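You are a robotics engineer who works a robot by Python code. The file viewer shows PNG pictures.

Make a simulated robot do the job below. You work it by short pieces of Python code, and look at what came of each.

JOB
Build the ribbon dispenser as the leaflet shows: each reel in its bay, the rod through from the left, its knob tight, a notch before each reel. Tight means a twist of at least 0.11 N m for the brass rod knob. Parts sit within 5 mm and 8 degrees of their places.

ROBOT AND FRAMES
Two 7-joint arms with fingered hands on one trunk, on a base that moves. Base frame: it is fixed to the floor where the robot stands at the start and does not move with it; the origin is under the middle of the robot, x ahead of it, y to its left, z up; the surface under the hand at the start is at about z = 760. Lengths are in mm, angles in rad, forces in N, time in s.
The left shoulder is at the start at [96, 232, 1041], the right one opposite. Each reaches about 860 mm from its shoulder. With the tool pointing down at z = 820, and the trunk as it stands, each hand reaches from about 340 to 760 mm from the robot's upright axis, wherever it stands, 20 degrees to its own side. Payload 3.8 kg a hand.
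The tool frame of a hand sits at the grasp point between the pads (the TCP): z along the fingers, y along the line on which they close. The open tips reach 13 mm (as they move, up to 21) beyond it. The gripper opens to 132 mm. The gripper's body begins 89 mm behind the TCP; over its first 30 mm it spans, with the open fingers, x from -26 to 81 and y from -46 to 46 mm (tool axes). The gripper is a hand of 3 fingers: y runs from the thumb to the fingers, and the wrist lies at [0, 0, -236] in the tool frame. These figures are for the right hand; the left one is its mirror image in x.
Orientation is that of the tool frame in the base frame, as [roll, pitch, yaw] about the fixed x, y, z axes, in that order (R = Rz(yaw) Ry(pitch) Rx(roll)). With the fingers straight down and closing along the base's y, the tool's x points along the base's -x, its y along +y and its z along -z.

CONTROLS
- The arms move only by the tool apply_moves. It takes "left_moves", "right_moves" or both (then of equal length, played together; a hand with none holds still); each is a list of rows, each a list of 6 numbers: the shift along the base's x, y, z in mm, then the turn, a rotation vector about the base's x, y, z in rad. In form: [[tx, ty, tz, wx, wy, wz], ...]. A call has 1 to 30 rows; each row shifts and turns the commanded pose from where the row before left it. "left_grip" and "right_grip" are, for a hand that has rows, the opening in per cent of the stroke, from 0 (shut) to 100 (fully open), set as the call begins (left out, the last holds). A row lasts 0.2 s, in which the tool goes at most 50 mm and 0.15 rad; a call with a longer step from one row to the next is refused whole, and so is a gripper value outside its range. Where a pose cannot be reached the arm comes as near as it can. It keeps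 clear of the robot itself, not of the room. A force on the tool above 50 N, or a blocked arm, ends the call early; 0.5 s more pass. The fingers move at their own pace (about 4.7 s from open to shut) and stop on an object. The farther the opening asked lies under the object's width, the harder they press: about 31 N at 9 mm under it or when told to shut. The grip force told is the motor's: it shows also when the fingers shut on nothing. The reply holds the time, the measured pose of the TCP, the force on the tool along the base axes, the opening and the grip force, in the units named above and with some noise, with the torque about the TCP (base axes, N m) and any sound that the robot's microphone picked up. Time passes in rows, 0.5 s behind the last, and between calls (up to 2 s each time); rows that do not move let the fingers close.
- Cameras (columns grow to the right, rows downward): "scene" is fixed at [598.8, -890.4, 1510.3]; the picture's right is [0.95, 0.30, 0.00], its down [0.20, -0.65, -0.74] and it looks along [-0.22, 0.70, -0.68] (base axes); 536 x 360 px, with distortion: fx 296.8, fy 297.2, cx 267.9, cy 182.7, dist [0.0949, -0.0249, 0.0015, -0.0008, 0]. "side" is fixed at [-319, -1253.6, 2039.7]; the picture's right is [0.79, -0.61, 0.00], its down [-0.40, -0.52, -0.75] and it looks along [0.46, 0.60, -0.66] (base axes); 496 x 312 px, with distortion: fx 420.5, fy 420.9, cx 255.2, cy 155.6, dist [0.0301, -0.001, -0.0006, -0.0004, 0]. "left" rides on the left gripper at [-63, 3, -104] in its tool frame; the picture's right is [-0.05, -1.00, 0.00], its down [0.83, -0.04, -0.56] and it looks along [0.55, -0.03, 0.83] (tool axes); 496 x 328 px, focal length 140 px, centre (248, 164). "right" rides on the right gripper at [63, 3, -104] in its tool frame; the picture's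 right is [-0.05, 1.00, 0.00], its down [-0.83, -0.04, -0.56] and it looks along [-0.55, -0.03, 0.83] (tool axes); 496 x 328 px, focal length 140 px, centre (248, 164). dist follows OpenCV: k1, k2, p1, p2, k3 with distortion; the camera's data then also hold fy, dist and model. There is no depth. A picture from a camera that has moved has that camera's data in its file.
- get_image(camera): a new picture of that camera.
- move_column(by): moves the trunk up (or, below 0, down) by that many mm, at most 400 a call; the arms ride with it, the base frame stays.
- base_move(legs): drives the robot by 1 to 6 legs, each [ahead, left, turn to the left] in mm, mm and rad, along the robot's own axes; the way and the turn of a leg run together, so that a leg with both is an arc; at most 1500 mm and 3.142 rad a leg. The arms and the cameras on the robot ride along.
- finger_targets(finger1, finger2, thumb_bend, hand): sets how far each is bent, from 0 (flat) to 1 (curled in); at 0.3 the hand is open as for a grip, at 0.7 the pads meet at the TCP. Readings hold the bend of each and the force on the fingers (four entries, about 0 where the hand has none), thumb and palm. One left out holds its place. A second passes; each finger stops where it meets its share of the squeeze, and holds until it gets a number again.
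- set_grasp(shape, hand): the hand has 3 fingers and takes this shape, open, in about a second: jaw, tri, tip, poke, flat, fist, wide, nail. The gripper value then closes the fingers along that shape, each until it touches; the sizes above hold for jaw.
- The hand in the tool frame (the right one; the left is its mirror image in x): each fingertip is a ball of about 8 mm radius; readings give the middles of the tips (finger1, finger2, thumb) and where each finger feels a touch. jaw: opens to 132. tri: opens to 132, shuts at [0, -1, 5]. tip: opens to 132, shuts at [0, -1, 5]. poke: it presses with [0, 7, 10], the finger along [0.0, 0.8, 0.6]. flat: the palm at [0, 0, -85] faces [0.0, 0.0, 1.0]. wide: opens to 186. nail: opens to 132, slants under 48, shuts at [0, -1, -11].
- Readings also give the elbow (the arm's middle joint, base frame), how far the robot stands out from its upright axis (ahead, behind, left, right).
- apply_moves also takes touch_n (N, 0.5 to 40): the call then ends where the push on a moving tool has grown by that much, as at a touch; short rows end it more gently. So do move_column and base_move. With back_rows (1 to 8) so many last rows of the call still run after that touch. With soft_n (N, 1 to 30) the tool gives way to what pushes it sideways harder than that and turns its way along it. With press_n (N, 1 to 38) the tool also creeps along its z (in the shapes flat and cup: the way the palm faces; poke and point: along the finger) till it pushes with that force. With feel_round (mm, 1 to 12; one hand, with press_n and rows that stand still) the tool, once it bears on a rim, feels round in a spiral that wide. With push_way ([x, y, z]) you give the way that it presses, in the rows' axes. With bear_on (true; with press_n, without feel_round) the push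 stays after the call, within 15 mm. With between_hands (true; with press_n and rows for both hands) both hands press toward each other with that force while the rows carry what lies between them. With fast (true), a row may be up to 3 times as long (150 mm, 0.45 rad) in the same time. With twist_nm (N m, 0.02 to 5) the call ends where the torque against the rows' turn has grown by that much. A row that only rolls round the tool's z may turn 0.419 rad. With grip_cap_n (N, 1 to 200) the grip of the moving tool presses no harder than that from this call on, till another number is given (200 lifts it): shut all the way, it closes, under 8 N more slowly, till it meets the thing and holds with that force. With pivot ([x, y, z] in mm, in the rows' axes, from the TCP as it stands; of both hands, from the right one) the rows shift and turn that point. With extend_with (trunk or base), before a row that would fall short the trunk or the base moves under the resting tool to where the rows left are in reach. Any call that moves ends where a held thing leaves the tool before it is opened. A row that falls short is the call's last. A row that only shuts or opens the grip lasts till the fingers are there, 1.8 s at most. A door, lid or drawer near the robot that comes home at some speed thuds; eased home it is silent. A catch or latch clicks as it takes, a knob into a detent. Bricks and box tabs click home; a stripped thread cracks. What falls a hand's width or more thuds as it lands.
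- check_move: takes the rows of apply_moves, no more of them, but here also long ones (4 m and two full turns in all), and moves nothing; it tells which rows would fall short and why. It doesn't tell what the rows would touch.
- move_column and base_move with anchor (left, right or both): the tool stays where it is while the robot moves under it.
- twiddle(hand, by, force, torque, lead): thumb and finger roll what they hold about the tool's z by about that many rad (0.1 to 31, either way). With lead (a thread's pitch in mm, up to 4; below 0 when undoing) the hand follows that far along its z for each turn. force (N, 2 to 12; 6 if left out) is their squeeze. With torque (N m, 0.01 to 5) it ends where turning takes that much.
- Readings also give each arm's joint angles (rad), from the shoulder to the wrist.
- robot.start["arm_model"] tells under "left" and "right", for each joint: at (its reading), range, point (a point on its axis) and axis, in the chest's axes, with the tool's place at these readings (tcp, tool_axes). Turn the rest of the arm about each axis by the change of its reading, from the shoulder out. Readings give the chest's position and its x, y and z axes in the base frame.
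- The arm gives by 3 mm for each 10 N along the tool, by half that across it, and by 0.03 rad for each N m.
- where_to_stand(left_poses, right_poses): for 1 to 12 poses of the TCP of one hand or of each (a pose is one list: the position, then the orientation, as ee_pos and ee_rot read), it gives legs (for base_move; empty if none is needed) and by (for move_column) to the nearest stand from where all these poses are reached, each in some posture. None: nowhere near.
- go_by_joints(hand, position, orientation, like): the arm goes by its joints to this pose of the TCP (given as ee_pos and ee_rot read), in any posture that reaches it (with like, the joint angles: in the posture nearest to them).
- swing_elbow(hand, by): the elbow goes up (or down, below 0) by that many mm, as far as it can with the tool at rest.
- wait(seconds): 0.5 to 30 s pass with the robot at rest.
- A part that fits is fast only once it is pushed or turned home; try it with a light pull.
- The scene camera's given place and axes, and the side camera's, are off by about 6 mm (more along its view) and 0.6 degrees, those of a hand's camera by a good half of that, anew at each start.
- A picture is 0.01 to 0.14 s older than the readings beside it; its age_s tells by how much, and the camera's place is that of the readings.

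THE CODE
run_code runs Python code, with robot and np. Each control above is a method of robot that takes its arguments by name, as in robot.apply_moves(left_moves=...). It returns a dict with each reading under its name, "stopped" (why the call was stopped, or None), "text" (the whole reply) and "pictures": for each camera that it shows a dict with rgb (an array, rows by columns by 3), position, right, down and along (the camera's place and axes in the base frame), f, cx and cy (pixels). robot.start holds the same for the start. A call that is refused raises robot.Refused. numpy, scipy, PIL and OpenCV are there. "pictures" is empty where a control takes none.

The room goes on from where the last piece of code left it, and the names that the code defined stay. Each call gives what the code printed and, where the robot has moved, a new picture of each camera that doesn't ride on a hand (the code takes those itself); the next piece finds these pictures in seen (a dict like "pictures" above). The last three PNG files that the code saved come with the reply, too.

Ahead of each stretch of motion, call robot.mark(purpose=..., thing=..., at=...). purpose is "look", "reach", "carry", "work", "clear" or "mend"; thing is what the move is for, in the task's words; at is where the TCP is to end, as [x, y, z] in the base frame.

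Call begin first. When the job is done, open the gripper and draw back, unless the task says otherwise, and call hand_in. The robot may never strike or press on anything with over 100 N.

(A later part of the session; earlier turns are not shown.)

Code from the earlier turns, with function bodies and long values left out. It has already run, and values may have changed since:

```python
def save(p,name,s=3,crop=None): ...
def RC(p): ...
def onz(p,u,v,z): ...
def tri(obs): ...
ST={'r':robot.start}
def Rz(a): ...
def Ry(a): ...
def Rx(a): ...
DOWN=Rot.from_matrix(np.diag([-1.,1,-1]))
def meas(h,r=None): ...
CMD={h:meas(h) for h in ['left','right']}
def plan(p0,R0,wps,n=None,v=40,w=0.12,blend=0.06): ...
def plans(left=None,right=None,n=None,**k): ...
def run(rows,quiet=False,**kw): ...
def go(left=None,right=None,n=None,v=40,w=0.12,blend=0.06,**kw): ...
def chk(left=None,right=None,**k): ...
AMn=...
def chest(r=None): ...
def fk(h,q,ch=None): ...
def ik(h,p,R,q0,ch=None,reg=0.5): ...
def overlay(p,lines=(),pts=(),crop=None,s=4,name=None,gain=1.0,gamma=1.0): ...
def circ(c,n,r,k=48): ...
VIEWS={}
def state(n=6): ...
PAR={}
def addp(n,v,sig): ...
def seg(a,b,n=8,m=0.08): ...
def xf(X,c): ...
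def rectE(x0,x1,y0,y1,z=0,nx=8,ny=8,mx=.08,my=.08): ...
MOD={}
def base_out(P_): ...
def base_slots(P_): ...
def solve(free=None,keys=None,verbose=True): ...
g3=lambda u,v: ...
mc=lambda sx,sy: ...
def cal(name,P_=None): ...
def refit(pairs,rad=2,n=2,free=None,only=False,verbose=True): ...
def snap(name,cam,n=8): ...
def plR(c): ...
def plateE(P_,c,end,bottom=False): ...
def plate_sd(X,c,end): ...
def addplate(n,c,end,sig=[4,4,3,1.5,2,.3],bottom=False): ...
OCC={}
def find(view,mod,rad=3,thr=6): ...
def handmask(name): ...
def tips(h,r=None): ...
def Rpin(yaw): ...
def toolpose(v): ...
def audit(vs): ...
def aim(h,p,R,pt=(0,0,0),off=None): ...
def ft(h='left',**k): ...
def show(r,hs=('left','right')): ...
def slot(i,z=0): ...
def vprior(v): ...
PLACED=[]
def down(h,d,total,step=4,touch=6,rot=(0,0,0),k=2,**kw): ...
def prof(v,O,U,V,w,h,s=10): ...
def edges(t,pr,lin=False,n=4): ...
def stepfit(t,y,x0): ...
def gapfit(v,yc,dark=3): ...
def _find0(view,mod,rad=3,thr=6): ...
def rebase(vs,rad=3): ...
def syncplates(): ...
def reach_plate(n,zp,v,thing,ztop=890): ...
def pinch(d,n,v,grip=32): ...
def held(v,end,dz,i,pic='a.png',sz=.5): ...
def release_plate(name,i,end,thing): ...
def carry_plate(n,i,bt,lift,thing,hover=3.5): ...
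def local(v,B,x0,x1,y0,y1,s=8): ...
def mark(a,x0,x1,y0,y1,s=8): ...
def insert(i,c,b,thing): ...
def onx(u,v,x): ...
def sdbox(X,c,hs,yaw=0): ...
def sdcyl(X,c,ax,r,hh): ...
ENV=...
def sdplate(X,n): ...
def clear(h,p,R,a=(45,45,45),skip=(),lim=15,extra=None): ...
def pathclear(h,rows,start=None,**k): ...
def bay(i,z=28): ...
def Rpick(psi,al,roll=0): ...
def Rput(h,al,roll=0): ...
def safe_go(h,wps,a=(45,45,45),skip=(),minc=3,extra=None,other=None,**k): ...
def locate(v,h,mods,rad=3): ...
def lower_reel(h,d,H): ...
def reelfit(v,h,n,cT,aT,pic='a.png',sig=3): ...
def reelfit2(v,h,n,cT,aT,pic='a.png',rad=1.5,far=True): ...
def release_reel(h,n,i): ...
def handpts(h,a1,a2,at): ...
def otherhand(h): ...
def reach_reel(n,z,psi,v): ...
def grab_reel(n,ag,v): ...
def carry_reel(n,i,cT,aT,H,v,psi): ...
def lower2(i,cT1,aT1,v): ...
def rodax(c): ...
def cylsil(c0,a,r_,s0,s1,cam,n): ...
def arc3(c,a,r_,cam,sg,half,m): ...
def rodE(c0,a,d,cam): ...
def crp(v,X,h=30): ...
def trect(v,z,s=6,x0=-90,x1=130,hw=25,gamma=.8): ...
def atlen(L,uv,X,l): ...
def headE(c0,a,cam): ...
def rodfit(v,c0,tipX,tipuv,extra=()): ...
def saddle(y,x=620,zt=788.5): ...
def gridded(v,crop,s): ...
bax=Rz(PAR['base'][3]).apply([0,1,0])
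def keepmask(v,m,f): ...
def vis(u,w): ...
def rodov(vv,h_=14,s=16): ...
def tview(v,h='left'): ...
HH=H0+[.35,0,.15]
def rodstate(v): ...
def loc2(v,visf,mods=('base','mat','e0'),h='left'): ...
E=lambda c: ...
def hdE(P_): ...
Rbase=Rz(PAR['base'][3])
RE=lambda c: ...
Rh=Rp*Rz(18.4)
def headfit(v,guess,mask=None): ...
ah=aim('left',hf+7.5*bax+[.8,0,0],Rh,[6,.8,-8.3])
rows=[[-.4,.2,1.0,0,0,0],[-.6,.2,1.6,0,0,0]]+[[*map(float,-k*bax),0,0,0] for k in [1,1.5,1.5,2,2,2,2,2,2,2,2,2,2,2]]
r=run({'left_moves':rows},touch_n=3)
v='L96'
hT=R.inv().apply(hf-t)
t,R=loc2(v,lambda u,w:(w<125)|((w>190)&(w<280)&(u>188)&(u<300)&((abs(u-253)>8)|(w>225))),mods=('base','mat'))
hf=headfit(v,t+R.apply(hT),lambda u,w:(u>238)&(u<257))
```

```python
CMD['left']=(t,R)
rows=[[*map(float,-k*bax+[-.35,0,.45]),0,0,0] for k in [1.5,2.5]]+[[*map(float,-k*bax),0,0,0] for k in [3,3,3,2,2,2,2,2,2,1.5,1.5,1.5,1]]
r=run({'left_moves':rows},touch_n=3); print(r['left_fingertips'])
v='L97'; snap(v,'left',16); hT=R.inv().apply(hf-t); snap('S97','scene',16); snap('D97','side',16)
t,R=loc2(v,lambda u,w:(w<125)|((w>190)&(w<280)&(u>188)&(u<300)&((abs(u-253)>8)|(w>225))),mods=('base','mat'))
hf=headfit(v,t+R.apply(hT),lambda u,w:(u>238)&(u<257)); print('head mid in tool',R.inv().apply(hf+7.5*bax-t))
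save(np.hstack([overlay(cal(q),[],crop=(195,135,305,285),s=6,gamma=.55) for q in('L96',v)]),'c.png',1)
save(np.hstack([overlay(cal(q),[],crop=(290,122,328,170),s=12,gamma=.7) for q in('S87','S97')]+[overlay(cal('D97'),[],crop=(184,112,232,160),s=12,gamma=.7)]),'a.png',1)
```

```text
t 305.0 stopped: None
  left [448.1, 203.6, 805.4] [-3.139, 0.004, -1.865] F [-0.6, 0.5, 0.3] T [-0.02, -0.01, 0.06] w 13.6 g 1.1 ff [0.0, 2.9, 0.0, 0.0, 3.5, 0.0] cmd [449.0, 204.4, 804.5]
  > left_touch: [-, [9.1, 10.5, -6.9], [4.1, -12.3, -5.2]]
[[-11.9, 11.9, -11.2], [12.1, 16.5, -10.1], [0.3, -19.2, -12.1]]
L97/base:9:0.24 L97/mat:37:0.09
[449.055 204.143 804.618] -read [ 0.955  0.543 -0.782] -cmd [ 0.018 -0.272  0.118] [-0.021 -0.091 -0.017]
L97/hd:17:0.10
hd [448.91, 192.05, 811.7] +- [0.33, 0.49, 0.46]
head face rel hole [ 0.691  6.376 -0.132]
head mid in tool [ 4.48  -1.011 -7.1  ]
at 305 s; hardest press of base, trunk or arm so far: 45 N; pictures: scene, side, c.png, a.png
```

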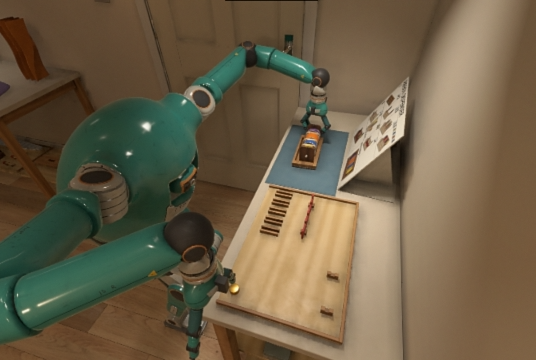

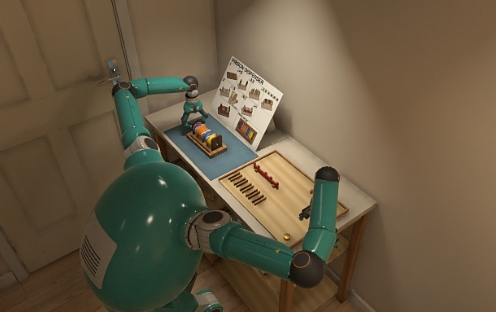

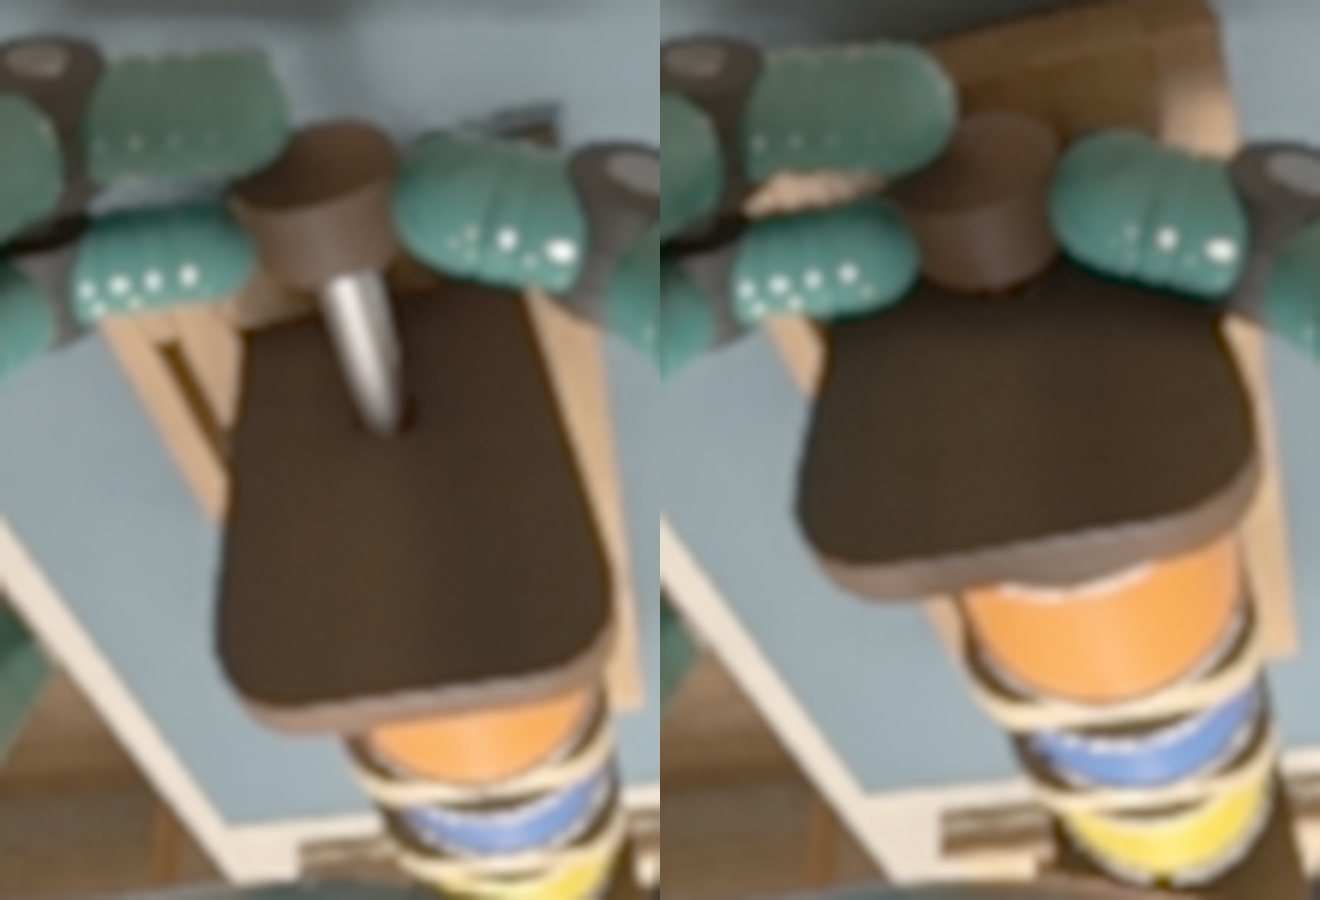

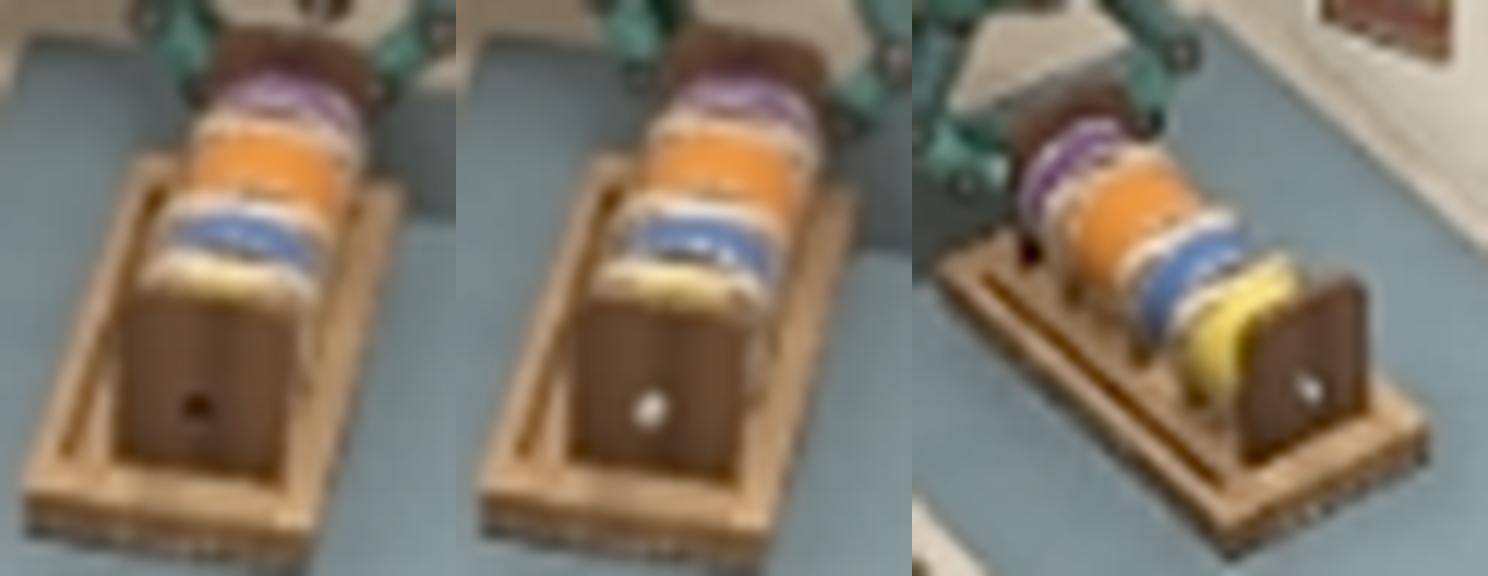

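```python
print(AMn['left']['rg'].T,AMn['right']['rg'].T); print(ST['r']['left_joint angles'],VIEWS['L63']['r']['left_joint angles'],ST['r']['stands out'])
H4=HH-166.6*bax
RaxL=lambda tl,roll=0:Rbase*Ry(roll)*Rpick(-90,90-tl)
RaxR=lambda tl,roll=0:Rbase*Ry(roll)*Rx(90-tl)*Rz(-90)*DOWN
print(RaxL(5).as_matrix().round(2),RaxR(5).as_matrix().round(2))
ch0=chest(); rng=np.random.default_rng(0)
def sols(h,p,R,dy,dx=0,dz=0,n=25):
    ch=(ch0[0]+[dx,dy,dz],ch0[1]); rg=AMn[h]['rg']; out=[]
    for i in range(n):
        q,e=ik(h,p,R,rng.uniform(rg[:,0],rg[:,1]),ch,reg=.01)
        if e<1: out.append((round(float(np.minimum(q-rg[:,0],rg[:,1]-q).min()),2),q.round(2).tolist(),fk(h,q,ch)[2][3].round().tolist()))
    return sorted(out,reverse=True)
for dy in(100,200,300):
    print('dy',dy)
    for s_ in sols('left',HH+16*bax,RaxL(4),dy)[:3]: print(' L',s_)
    for s_ in sols('right',H4-20*bax,RaxR(5),dy)[:3]: print(' R',s_)
```

```text
[[-1.152 -0.401 -2.566  0.035 -2.862 -2.007 -3.002]
 [ 2.967  2.566  2.566  2.513  2.862  2.007  3.002]] [[-1.152 -0.401 -2.566  0.035 -2.862 -2.007 -3.002]
 [ 2.967  2.566  2.566  2.513  2.862  2.007  3.002]]
[1.337, 1.843, -0.977, 1.623, -1.342, 1.367, -0.117] [1.843, 0.538, -1.419, 1.731, -2.73, 0.583, -0.665] [541.0, 281.0, 608.0, 609.0]
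[[-0.    1.    0.03]
 [ 0.09  0.03 -1.  ]
 [-1.    0.   -0.09]] [[-0.    1.   -0.03]
 [ 0.09  0.03  1.  ]
 [ 1.    0.   -0.09]]
dy 100
 L (0.11, [1.43, 1.44, -1.78, 0.83, 0.36, 1.89, 2.41], [235.0, 299.0, 995.0])
 L (0.1, [1.5, 1.43, -1.92, 0.83, -2.72, -1.91, -0.77], [242.0, 295.0, 1000.0])
 L (0.08, [1.56, 1.42, -2.05, 0.83, 0.49, 1.92, 2.34], [248.0, 291.0, 1004.0])
 R (0.81, [1.9, 0.6, -1.76, 1.55, 1.02, 0.45, 1.93], [394.0, -488.0, 979.0])
 R (0.78, [1.75, 0.62, -1.55, 1.55, 0.6, 0.33, 2.23], [382.0, -504.0, 940.0])
 R (0.75, [1.21, 0.34, -0.72, 1.54, 1.78, -0.66, 0.51], [290.0, -478.0, 788.0])
dy 200
 L (0.51, [1.22, 1.55, -1.32, 1.33, 0.18, 1.48, 2.49], [201.0, 417.0, 1005.0])
 L (0.3, [0.63, 1.1, -0.02, 1.3, 2.56, -1.59, -0.08], [147.0, 395.0, 865.0])
 L (0.28, [0.66, 0.91, 0.23, 1.3, 2.32, -1.73, 0.08], [151.0, 363.0, 821.0])
 R (0.79, [1.8, 0.88, -1.71, 1.73, 0.74, 0.49, 2.1], [370.0, -479.0, 981.0])
 R (0.79, [1.76, 0.89, -1.66, 1.73, 0.66, 0.47, 2.16], [366.0, -483.0, 973.0])
 R (0.75, [1.71, 0.89, -1.59, 1.73, 0.54, 0.44, 2.26], [361.0, -488.0, 961.0])
dy 300
 L (0.62, [1.5, 1.53, -1.62, 1.61, 0.3, 1.18, 2.38], [226.0, 506.0, 1025.0])
 L (0.56, [0.63, 0.87, 0.09, 1.58, 2.3, -1.43, 0.16], [143.0, 452.0, 805.0])
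 L (0.38, [0.67, 0.65, 0.31, 1.59, 2.07, -1.63, 0.3], [151.0, 402.0, 765.0])
 R (0.71, [1.7, 1.13, -1.66, 1.79, 0.47, 0.63, 2.29], [327.0, -452.0, 990.0])
 R (0.68, [0.97, 0.79, -0.53, 1.77, 2.18, -0.83, 0.27], [236.0, -433.0, 809.0])
 R (0.65, [1.65, 1.13, -1.6, 1.79, 0.4, 0.61, 2.35], [323.0, -456.0, 982.0])
at 305 s; hardest press of base, trunk or arm so far: 45 N; pictures: none, as the robot has not moved
```

```python
CMD['left']=(t,R); F2=np.array([12,22.,-10.6]); 
a0=aim('left',HH+bax*(6.4+14+8+3)+[-2,0,-1],R,F2); print(a0[0]-t)
back=((a0[0]-t)@bax)
robot.mark(purpose='work',thing='rod',at=(a0[0]-10*bax).round().tolist())
rows=[[0,0.3,0,0,0,0],[0,.5,0,0,0,0]]+plan(t+[0,.8,0],R,[(t+bax*(back+1),R),a0],n=6,blend=.04)+[[*map(float,-k*bax),0,0,0] for k in [2,2,2,1.5,1,1,1,1,1,1,1]]
r=run({'left_moves':rows},touch_n=3,left_grip=20); print(r['left_fingertips']); print([l for l in r['text'].split('\n') if 'sound' in l or 'click' in l or 'heard' in l])
print('finger2 from plate',(tips('left')[1]-HH)@bax-8-14)
v='L98'; snap(v,'left',16); snap('S98','scene',16); snap('D98','side',16)
save(np.hstack([overlay(cal(q),E_,crop=(175,115,305,285),s=6,gamma=.55) for q,E_ in((v,[]),(v,MOD['e0'](PAR)+MOD['base'](PAR)[:4]))]),'c.png',1)
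save(np.hstack([overlay(cal(q),[],crop=(290,122,328,170),s=12,gamma=.7) for q in('S97','S98')]+[overlay(cal('D98'),[],crop=(184,112,232,160),s=12,gamma=.7)]),'a.png',1)
```

```text
[21.021 17.999 -4.276]
t 310.5 stopped: stopped in row 19 (left hand): the force on the tool changed by as much as was asked; the commanded pose now lies on the row's line, as far along as the tool got
  left [470.0, 210.7, 801.0] [-3.139, 0.004, -1.867] F [0.3, 2.8, -0.6] T [-0.06, 0.01, -0.06] w 26.3 g 0.1 ff [0.0, 2.0, 0.0, 0.1, 0.0, 0.0] cmd [470.0, 210.7, 801.0]
  > left_touch: [-, [17.6, 19.3, -10.9], -]
[[-11.6, 21.1, -11.0], [11.3, 21.0, -11.7], [0.2, -22.0, -12.4]]
[]
finger2 from plate -1.621649753169315
at 311 s; hardest press of base, trunk or arm so far: 45 N; pictures: scene, side, c.png, a.png
```

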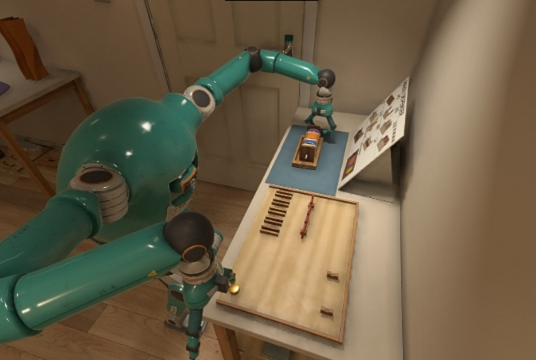

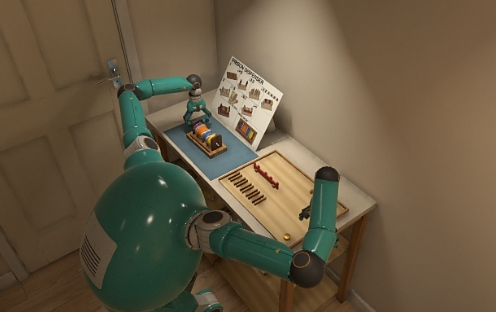

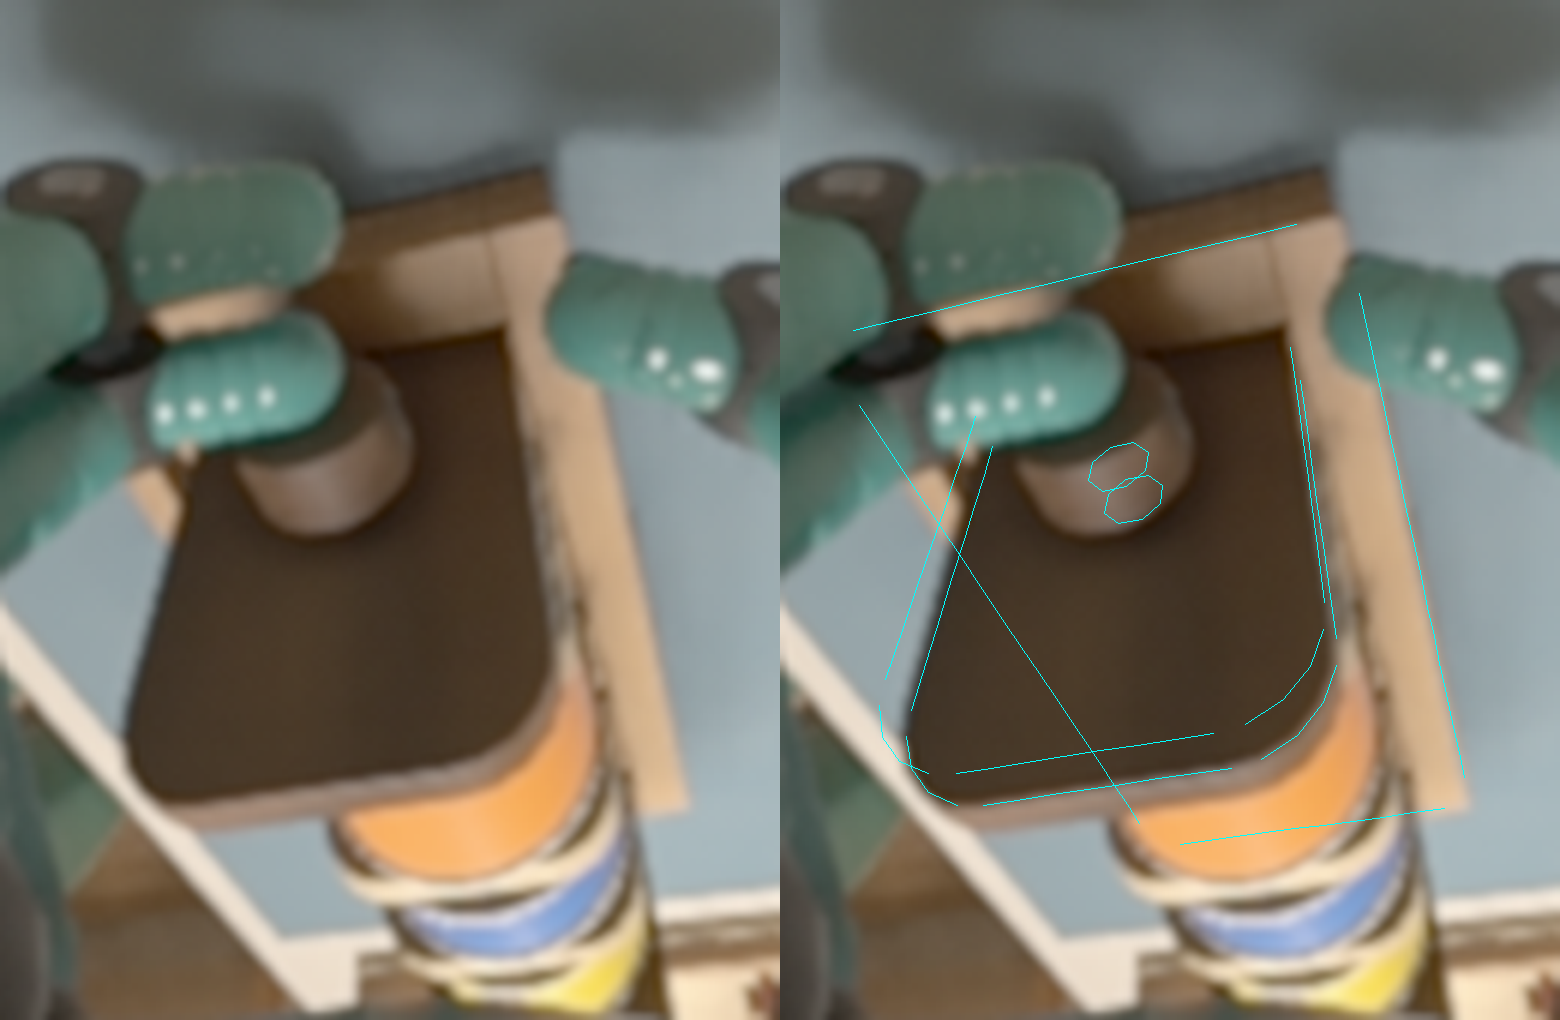

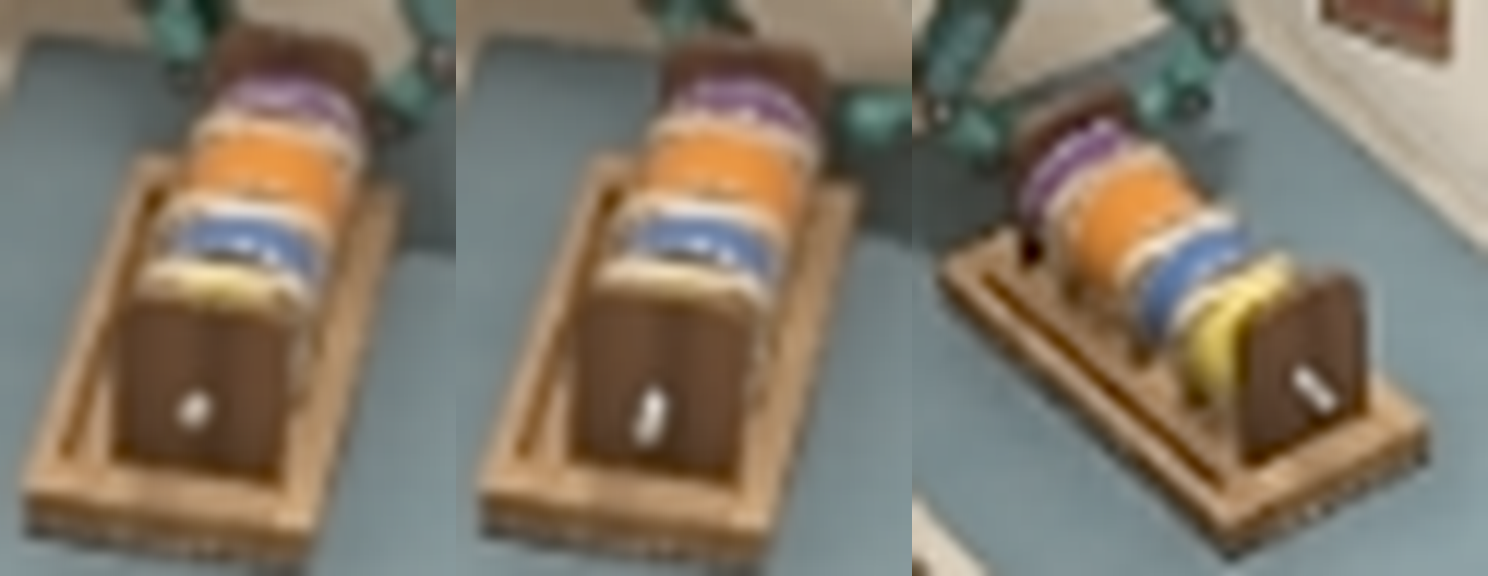

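```python
t,R=CMD['left']; robot.mark(purpose='clear',thing='rod',at=(t+25*bax+[0,0,12]).round().tolist())
r=go(left=[(t+25*bax+[0,0,12],R)],n=3)
robot.mark(purpose='reach',thing='brass rod knob',at=[377,-553,784])
r=robot.base_move(legs=[[0,175,0]],anchor='left'); ST['r']=r; show(r,['left','right']); print(r['robot x, y, heading'],r['left_elbow'],r['left_joint angles'],r['right_elbow'])
for h in CMD: CMD[h]=meas(h)
snap('R9','right',12); save(VIEWS['R9'],'a.png',2)
KN=np.array([377,-553,776.])
save(np.hstack([overlay(cal(v),[],crop=crp(v,KN,h_),s=240/h_,gamma=.7) for v,h_ in(('L63',40),('L64',40),('R6',20))]),'b.png',1)
```

```text
t 311.7 stopped: None
  left [469.1, 235.1, 812.2] [3.141, 0.002, -1.861] F [-0.1, -0.5, -0.7] T [0.0, 0.03, 0.0] w 26.0 g 0.0 ff [0.1, 0.1, 0.1, 0.1, 0.0, 0.0] cmd [469.3, 235.7, 813.0]
t 315.9 stopped: None
  left [470.4, 233.0, 811.8] [-3.141, 0.002, -1.863] F [-0.1, -0.2, 0.2] T [-0.03, -0.01, -0.03] w 26.0 g 0.2 ff [0.0, 0.0, 0.0, 0.0, 0.1, 0.0] cmd [469.3, 235.7, 813.0]
  right [399.1, -505.2, 928.9] [-3.14, -0.003, -3.138] F [-0.1, 0.0, -0.5] T [-0.03, -0.04, 0.04] w 132.0 g 0.1 ff [0.0, 0.0, 0.0, 0.1, 0.0, 0.0] cmd [400.0, -680.0, 930.0]
[-16.8, -143.4, 0.002] [212.1, 384.8, 1058.7] [1.452, 1.616, -0.876, 1.854, -1.484, 1.534, 0.344] [155.6, -676.6, 1126.0]
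at 316 s; hardest press of base, trunk or arm so far: 45 N; pictures: scene, side, a.png, b.png
```

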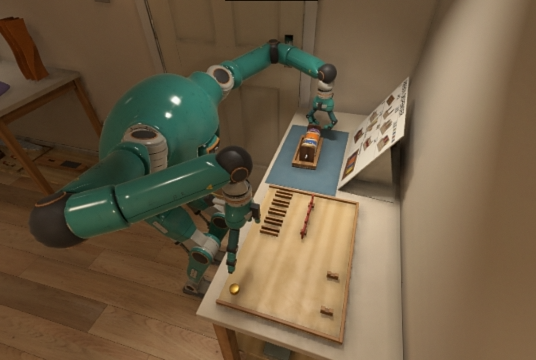

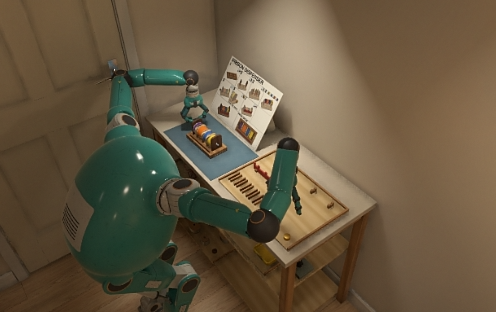

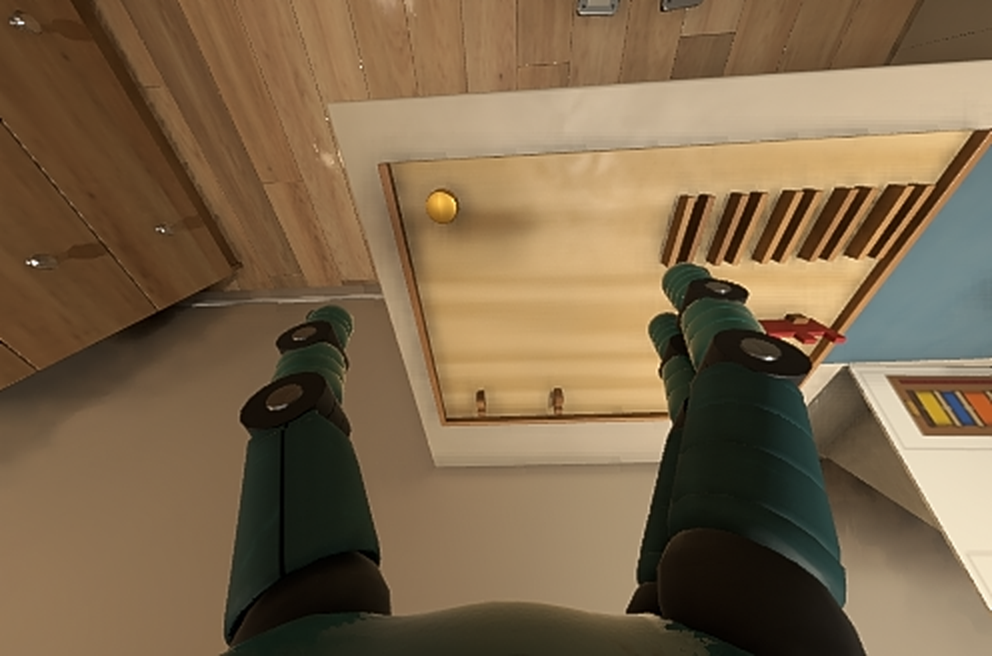

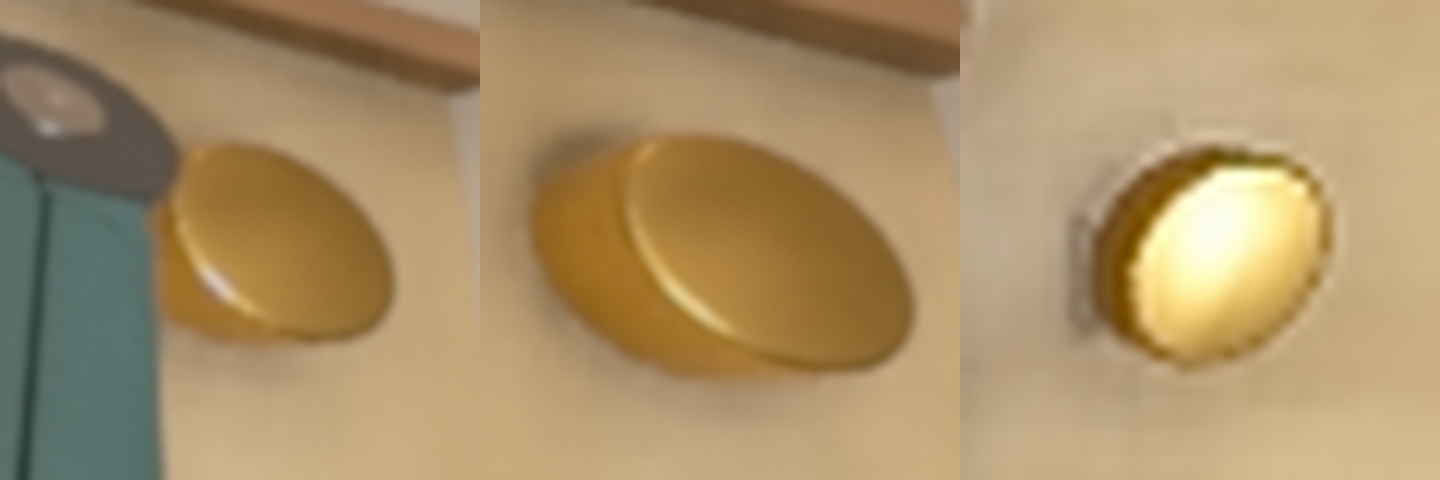

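```python
print('handle',tri([(cal('S67'),289,50),(cal('D74'),112,68)]),tri([(cal('S67'),264,49),(cal('D74'),89,85)]))
addp('kn',[377,-553,784.7,13.5,767],[3,3,2,1.5,2]); UP=np.array([0,0,1.])
def knE(k,cam): return [circ(k[:3],UP,k[3],30)]+cylsil(k[:3],UP,k[3],k[4]-k[2]+3,-1,cam,3)+[arc3(np.r_[k[:2],k[4]],UP,k[3],cam,1,55,8)]
kv=['L63','L64','R6','R4']
for v in kv+['R9']: MOD['kn'+v]=(lambda cam:lambda P_:knE(P_['kn'],cam))(cal(v)['position'])
refit([(v,'kn'+v) for v in kv],rad=2.5,n=3,free=['kn'],only=True)
save(np.hstack([overlay(cal(v),MOD['kn'+v](PAR),crop=crp(v,KN,h_),s=160/h_,gamma=.7) for v,h_ in(('L63',40),('L64',40),('R6',20),('R4',20),('R9',20))]),'b.png',1)
print(PAR.get('knob'))
```

```text
handle (array([ 238.953,  577.175, 1009.701]), [array([ 1. , -2.3]), array([0.1, 2.3])]) (array([111.438, 552.18 , 995.715]), [array([-0.5,  1.3]), array([-0.1, -1.4])])
L63/knL63:25:0.24 L64/knL64:34:0.55 R6/knR6:45:0.28 R4/knR4:45:0.34
kn [378.54, -552.58, 783.1, 12.68, 767.26] +- [0.09, 0.08, 0.14, 0.05, 0.27]
None
at 316 s; hardest press of base, trunk or arm so far: 45 N; pictures: b.png
```

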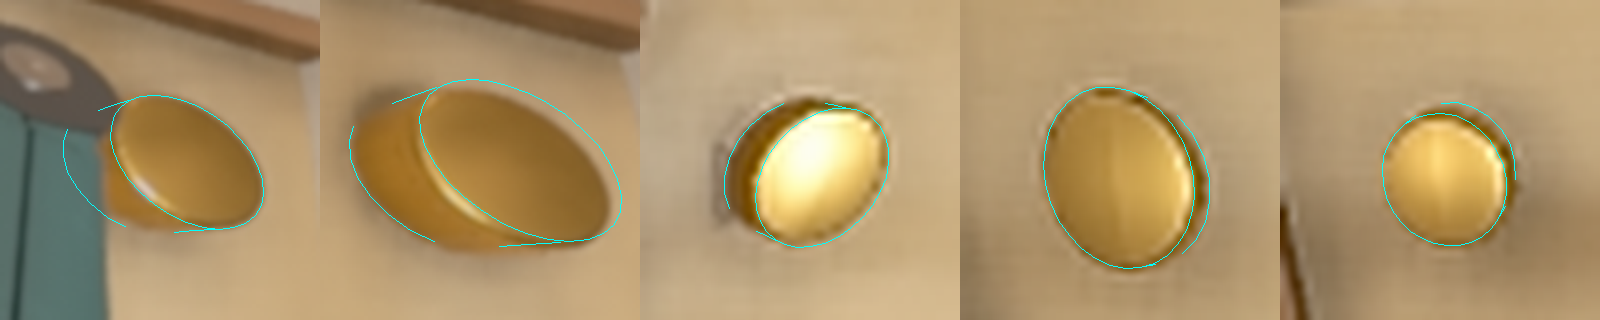

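```python
ENV.pop('hand',None)
ENV['rod']=lambda X:np.minimum(sdcyl(X,HH+6*bax,bax,12,8),sdcyl(X,H4-7*bax,bax,4,8))
ENV['knob']=lambda X:sdcyl(X,np.r_[PAR['kn'][:2],775],UP,12.7,8)
GL=np.array([0,1.5,-11.3]); GR=np.array([0,2.0,4.7])
aL=aim('left',HH+bax*(10.5+22)-[0,0,1],RaxL(2),GL); p,R=CMD['left']
RL=lambda s,u:Rbase*Rx(-88*u)*Rz(71.6-161.6*s)*DOWN
wl=[(p+[-5,12,22],RL(.25,.1)),(p+[-12,15,36],RL(.5,.35)),(p+[-18,5,30],RL(.8,.68)),aL]
Rk=Rz(-35)*DOWN; gk=aim('right',[*PAR['kn'][:2],778.2],Rk,GR); wr=[(gk[0]+[0,0,22],Rk)]
rows=plans(left=wl,right=wr,n=30,blend=.04)
print(np.linalg.norm(np.array(rows['left_moves'])[:,3:],axis=1).max(),pathclear('left',rows,a=(28,28,28)),pathclear('right',rows,a=(30,30,30)),clear('right',*gk,a=(26,26,27)))
print(robot.check_move(**rows)['text'])
aR=aim('right',H4-bax*(11+14+15)-[0,0,1],RaxR(5),GR)
wr2=[gk,(gk[0]+[5,10,70],Rk),([440,-250,880],Rx(45)*Rz(-70)*DOWN),(aR[0]+[0,-25,25],aR[1]),aR]
chk(right=wr2); print(pathclear('right',plans(right=wr2),a=(19,19,19),skip=['knob']))
```

```text
0.13510187079486058 {'rod': (8.6, 29), 'board': (6.8, 29), 'e0': (6.6, 29)} {'rimR': (13.7, 29)} {'table': 7.4, 'tray': 1.4, 'rimR': 4.2, 'knob': 6.1}
every row is in reach
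left fingertips at the last pose, as now bent (base frame): [[466.0, 218.0, 823.0], [466.0, 218.0, 799.0], [423.0, 218.0, 811.0]]
right fingertips at the last pose, as now bent (base frame): [[410.0, -486.0, 800.0], [430.0, -500.0, 800.0], [334.0, -615.0, 801.0]]
every row is in reach
right fingertips at the last pose, as now bent (base frame): [[526.0, -18.0, 823.0], [526.0, -20.0, 799.0], [377.0, -24.0, 811.0]]
{'rack': (12.9, 28)}
at 316 s; hardest press of base, trunk or arm so far: 45 N; pictures: scene, side
```

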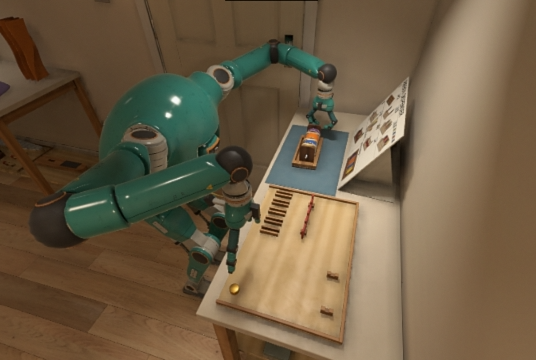

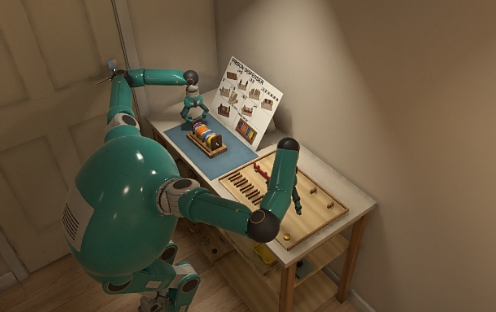

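```python
robot.mark(purpose='reach',thing='brass rod knob',at=gk[0].round().tolist())
r=robot.set_grasp(shape='tip',hand='right'); ST['r']=r
r=run(rows,left_grip=24,right_grip=27); print(r['left_elbow'],r['left_joint angles'],r['right_joint angles'],r['left_fingertips'],r['right_fingertips'])
snap('L99','left',16); snap('R10','right',12)
overlay(cal('L99'),sum([MOD[m](PAR) for m in ['base','e0','mat']],[])+[circ(HH+14*bax-[0,0,1],bax,12)],crop=(130,60,370,280),s=5,gamma=.55,name='a.png')
v='R10'; overlay(cal(v),knE(PAR['kn'],cal(v)['position']),crop=(170,90,330,220),s=6,gamma=.8,name='b.png')
```

```text
t 323.1 stopped: None
  left [446.4, 206.3, 809.9] [-3.049, 1.536, 1.697] F [-0.4, -0.9, -0.6] T [0.02, -0.03, -0.01] w 29.6 g 0.0 ff [0.0, 0.0, 0.1, 0.0, 0.1, 0.0] cmd [446.3, 206.8, 810.4]
  right [377.3, -554.3, 806.2] [3.139, 0.0, 2.527] F [-0.3, 0.3, 0.6] T [0.02, -0.02, 0.03] w 35.8 g 0.2 ff [0.0, 0.1, 0.0, 0.1, 0.1, 0.0] cmd [377.4, -554.2, 804.9]
[167.4, 315.5, 802.6] [0.719, 0.806, 0.436, 1.18, -0.967, 1.925, -3.009] [1.74, 1.983, -1.375, 2.15, 1.744, -1.279, -0.379] [[-12.6, 23.2, -10.9], [11.4, 24.2, -9.7], [-0.6, -25.0, -12.1]] [[11.4, 25.8, 4.9], [-11.5, 25.5, 5.0], [0.7, -26.5, 3.8]]
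at 323 s; hardest press of base, trunk or arm so far: 45 N; pictures: scene, side, a.png, b.png
```

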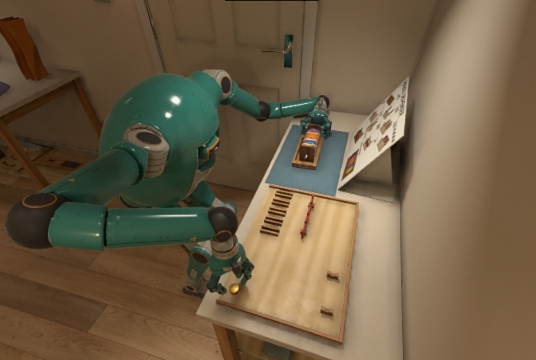

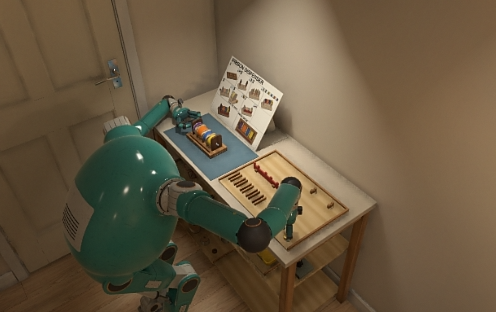

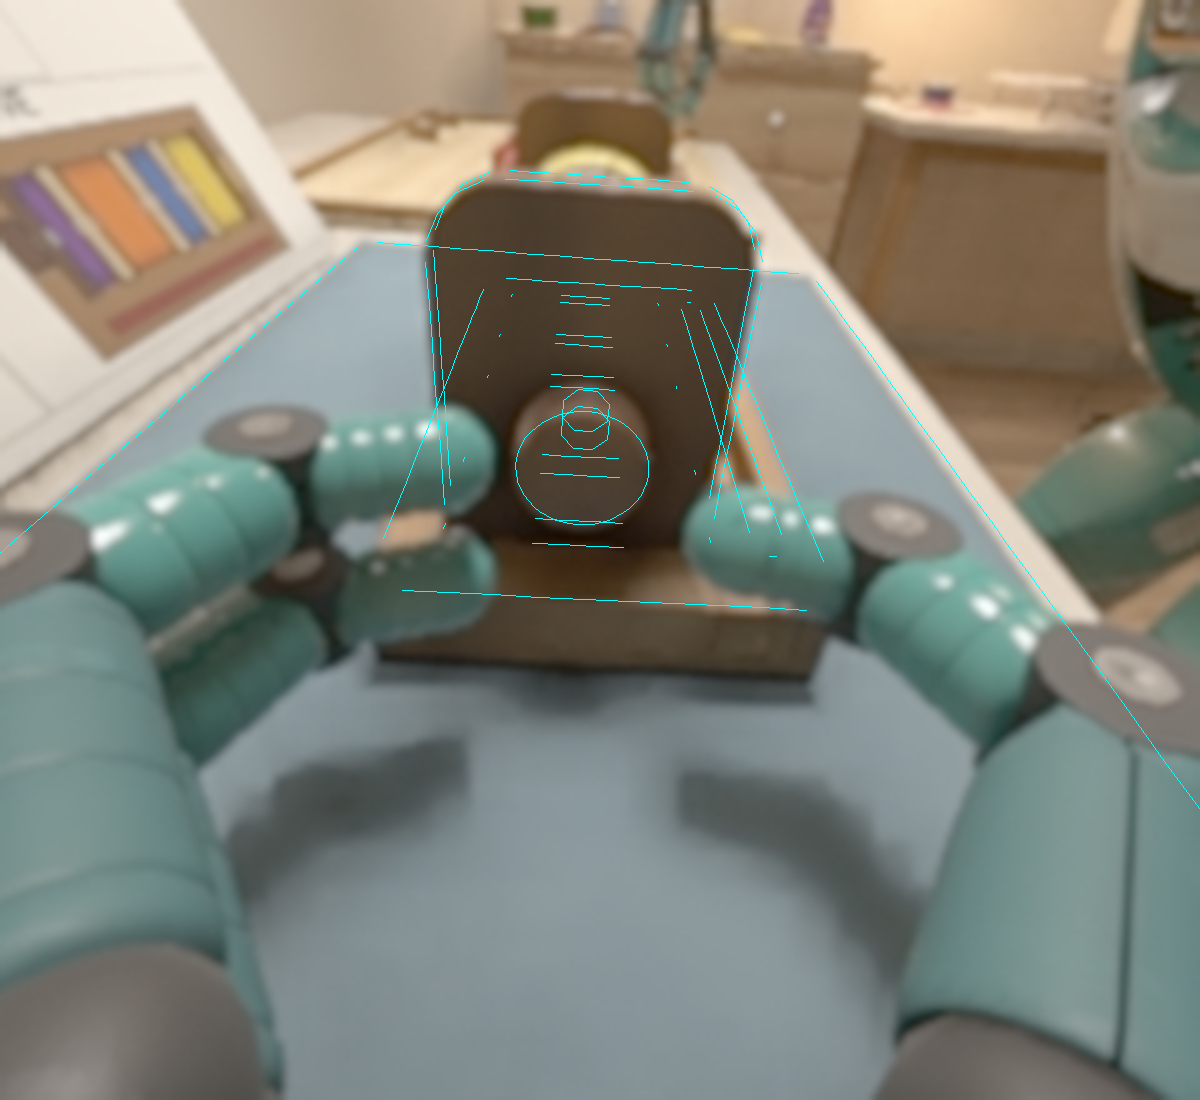

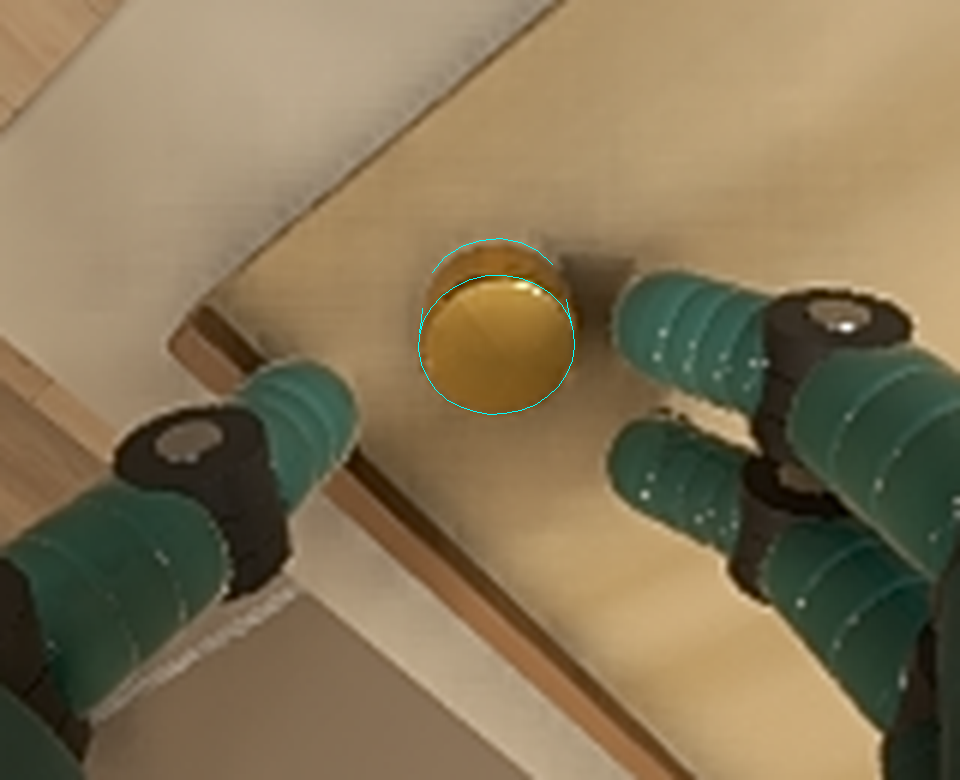

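```python
snap('S99','scene',12); snap('D99','side',12)
P_=fk('left',np.array(ST['r']['left_joint angles']))[2]; print(P_.round())
print('table corner',onz(cal('S67'),299.5,107.5,760))
save(np.hstack([overlay(cal('S99'),[P_[3:6]],crop=(250,75,350,145),s=8,gamma=.7),overlay(cal('D99'),[P_[3:6]],crop=(120,80,210,150),s=8,gamma=.7)]),'c.png',1)
v='L99'; t,R=loc2(v,lambda u,w:(w<138)|((u>212)&(u<262))|((u>278)&(w<155)),mods=('mat','base'))
OCC[v]=list(PLACED); tL,RL_=t,R
hf=headfit(v,HH-2*bax-[0,0,1]); print(R.inv().apply(hf+14*bax-t))
overlay(cal(v),MOD['hd'](PAR)+MOD['base'](PAR)[:4],crop=(205,90,295,200),s=9,gamma=.5,name='a.png')
v='R10'; addp('kn2',PAR['kn'][:3],[3,3,1]); MOD['kn2']=(lambda cam:lambda P_:knE(np.r_[P_['kn2'],12.6,P_['kn2'][2]-15.8],cam))(cal(v)['position']); refit([(v,'kn2')],rad=2,n=3,free=['kn2'],only=True); print(toolpose(v)[0])
```

```text
[[  49.   31. 1023.]
 [  63.   99. 1020.]
 [  87.  162.  951.]
 [ 170.  315.  804.]
 [ 254.  367.  792.]
 [ 440.  442.  819.]
 [ 442.  387.  817.]]
table corner [324.513 474.531 760.   ]
L99/mat:36:0.12 L99/base:6:0.22
[445.087 206.404 809.916] -read [-1.313  0.104  0.016] -cmd [-1.203 -0.403 -0.527] [-0.023  0.19   0.176]
L99/hd:64:0.21
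hd [447.56, 186.85, 810.82] +- [0.07, 0.53, 0.23]
head face rel hole [-0.811  1.218 -1.013]
[-1.109  1.883  5.592]
R10/kn2:44:0.26
kn2 [379.32, -552.85, 783.0] +- [0.28, 0.21, 0.66]
[ 377.354 -554.378  806.294]
at 323 s; hardest press of base, trunk or arm so far: 45 N; pictures: c.png, a.png
```

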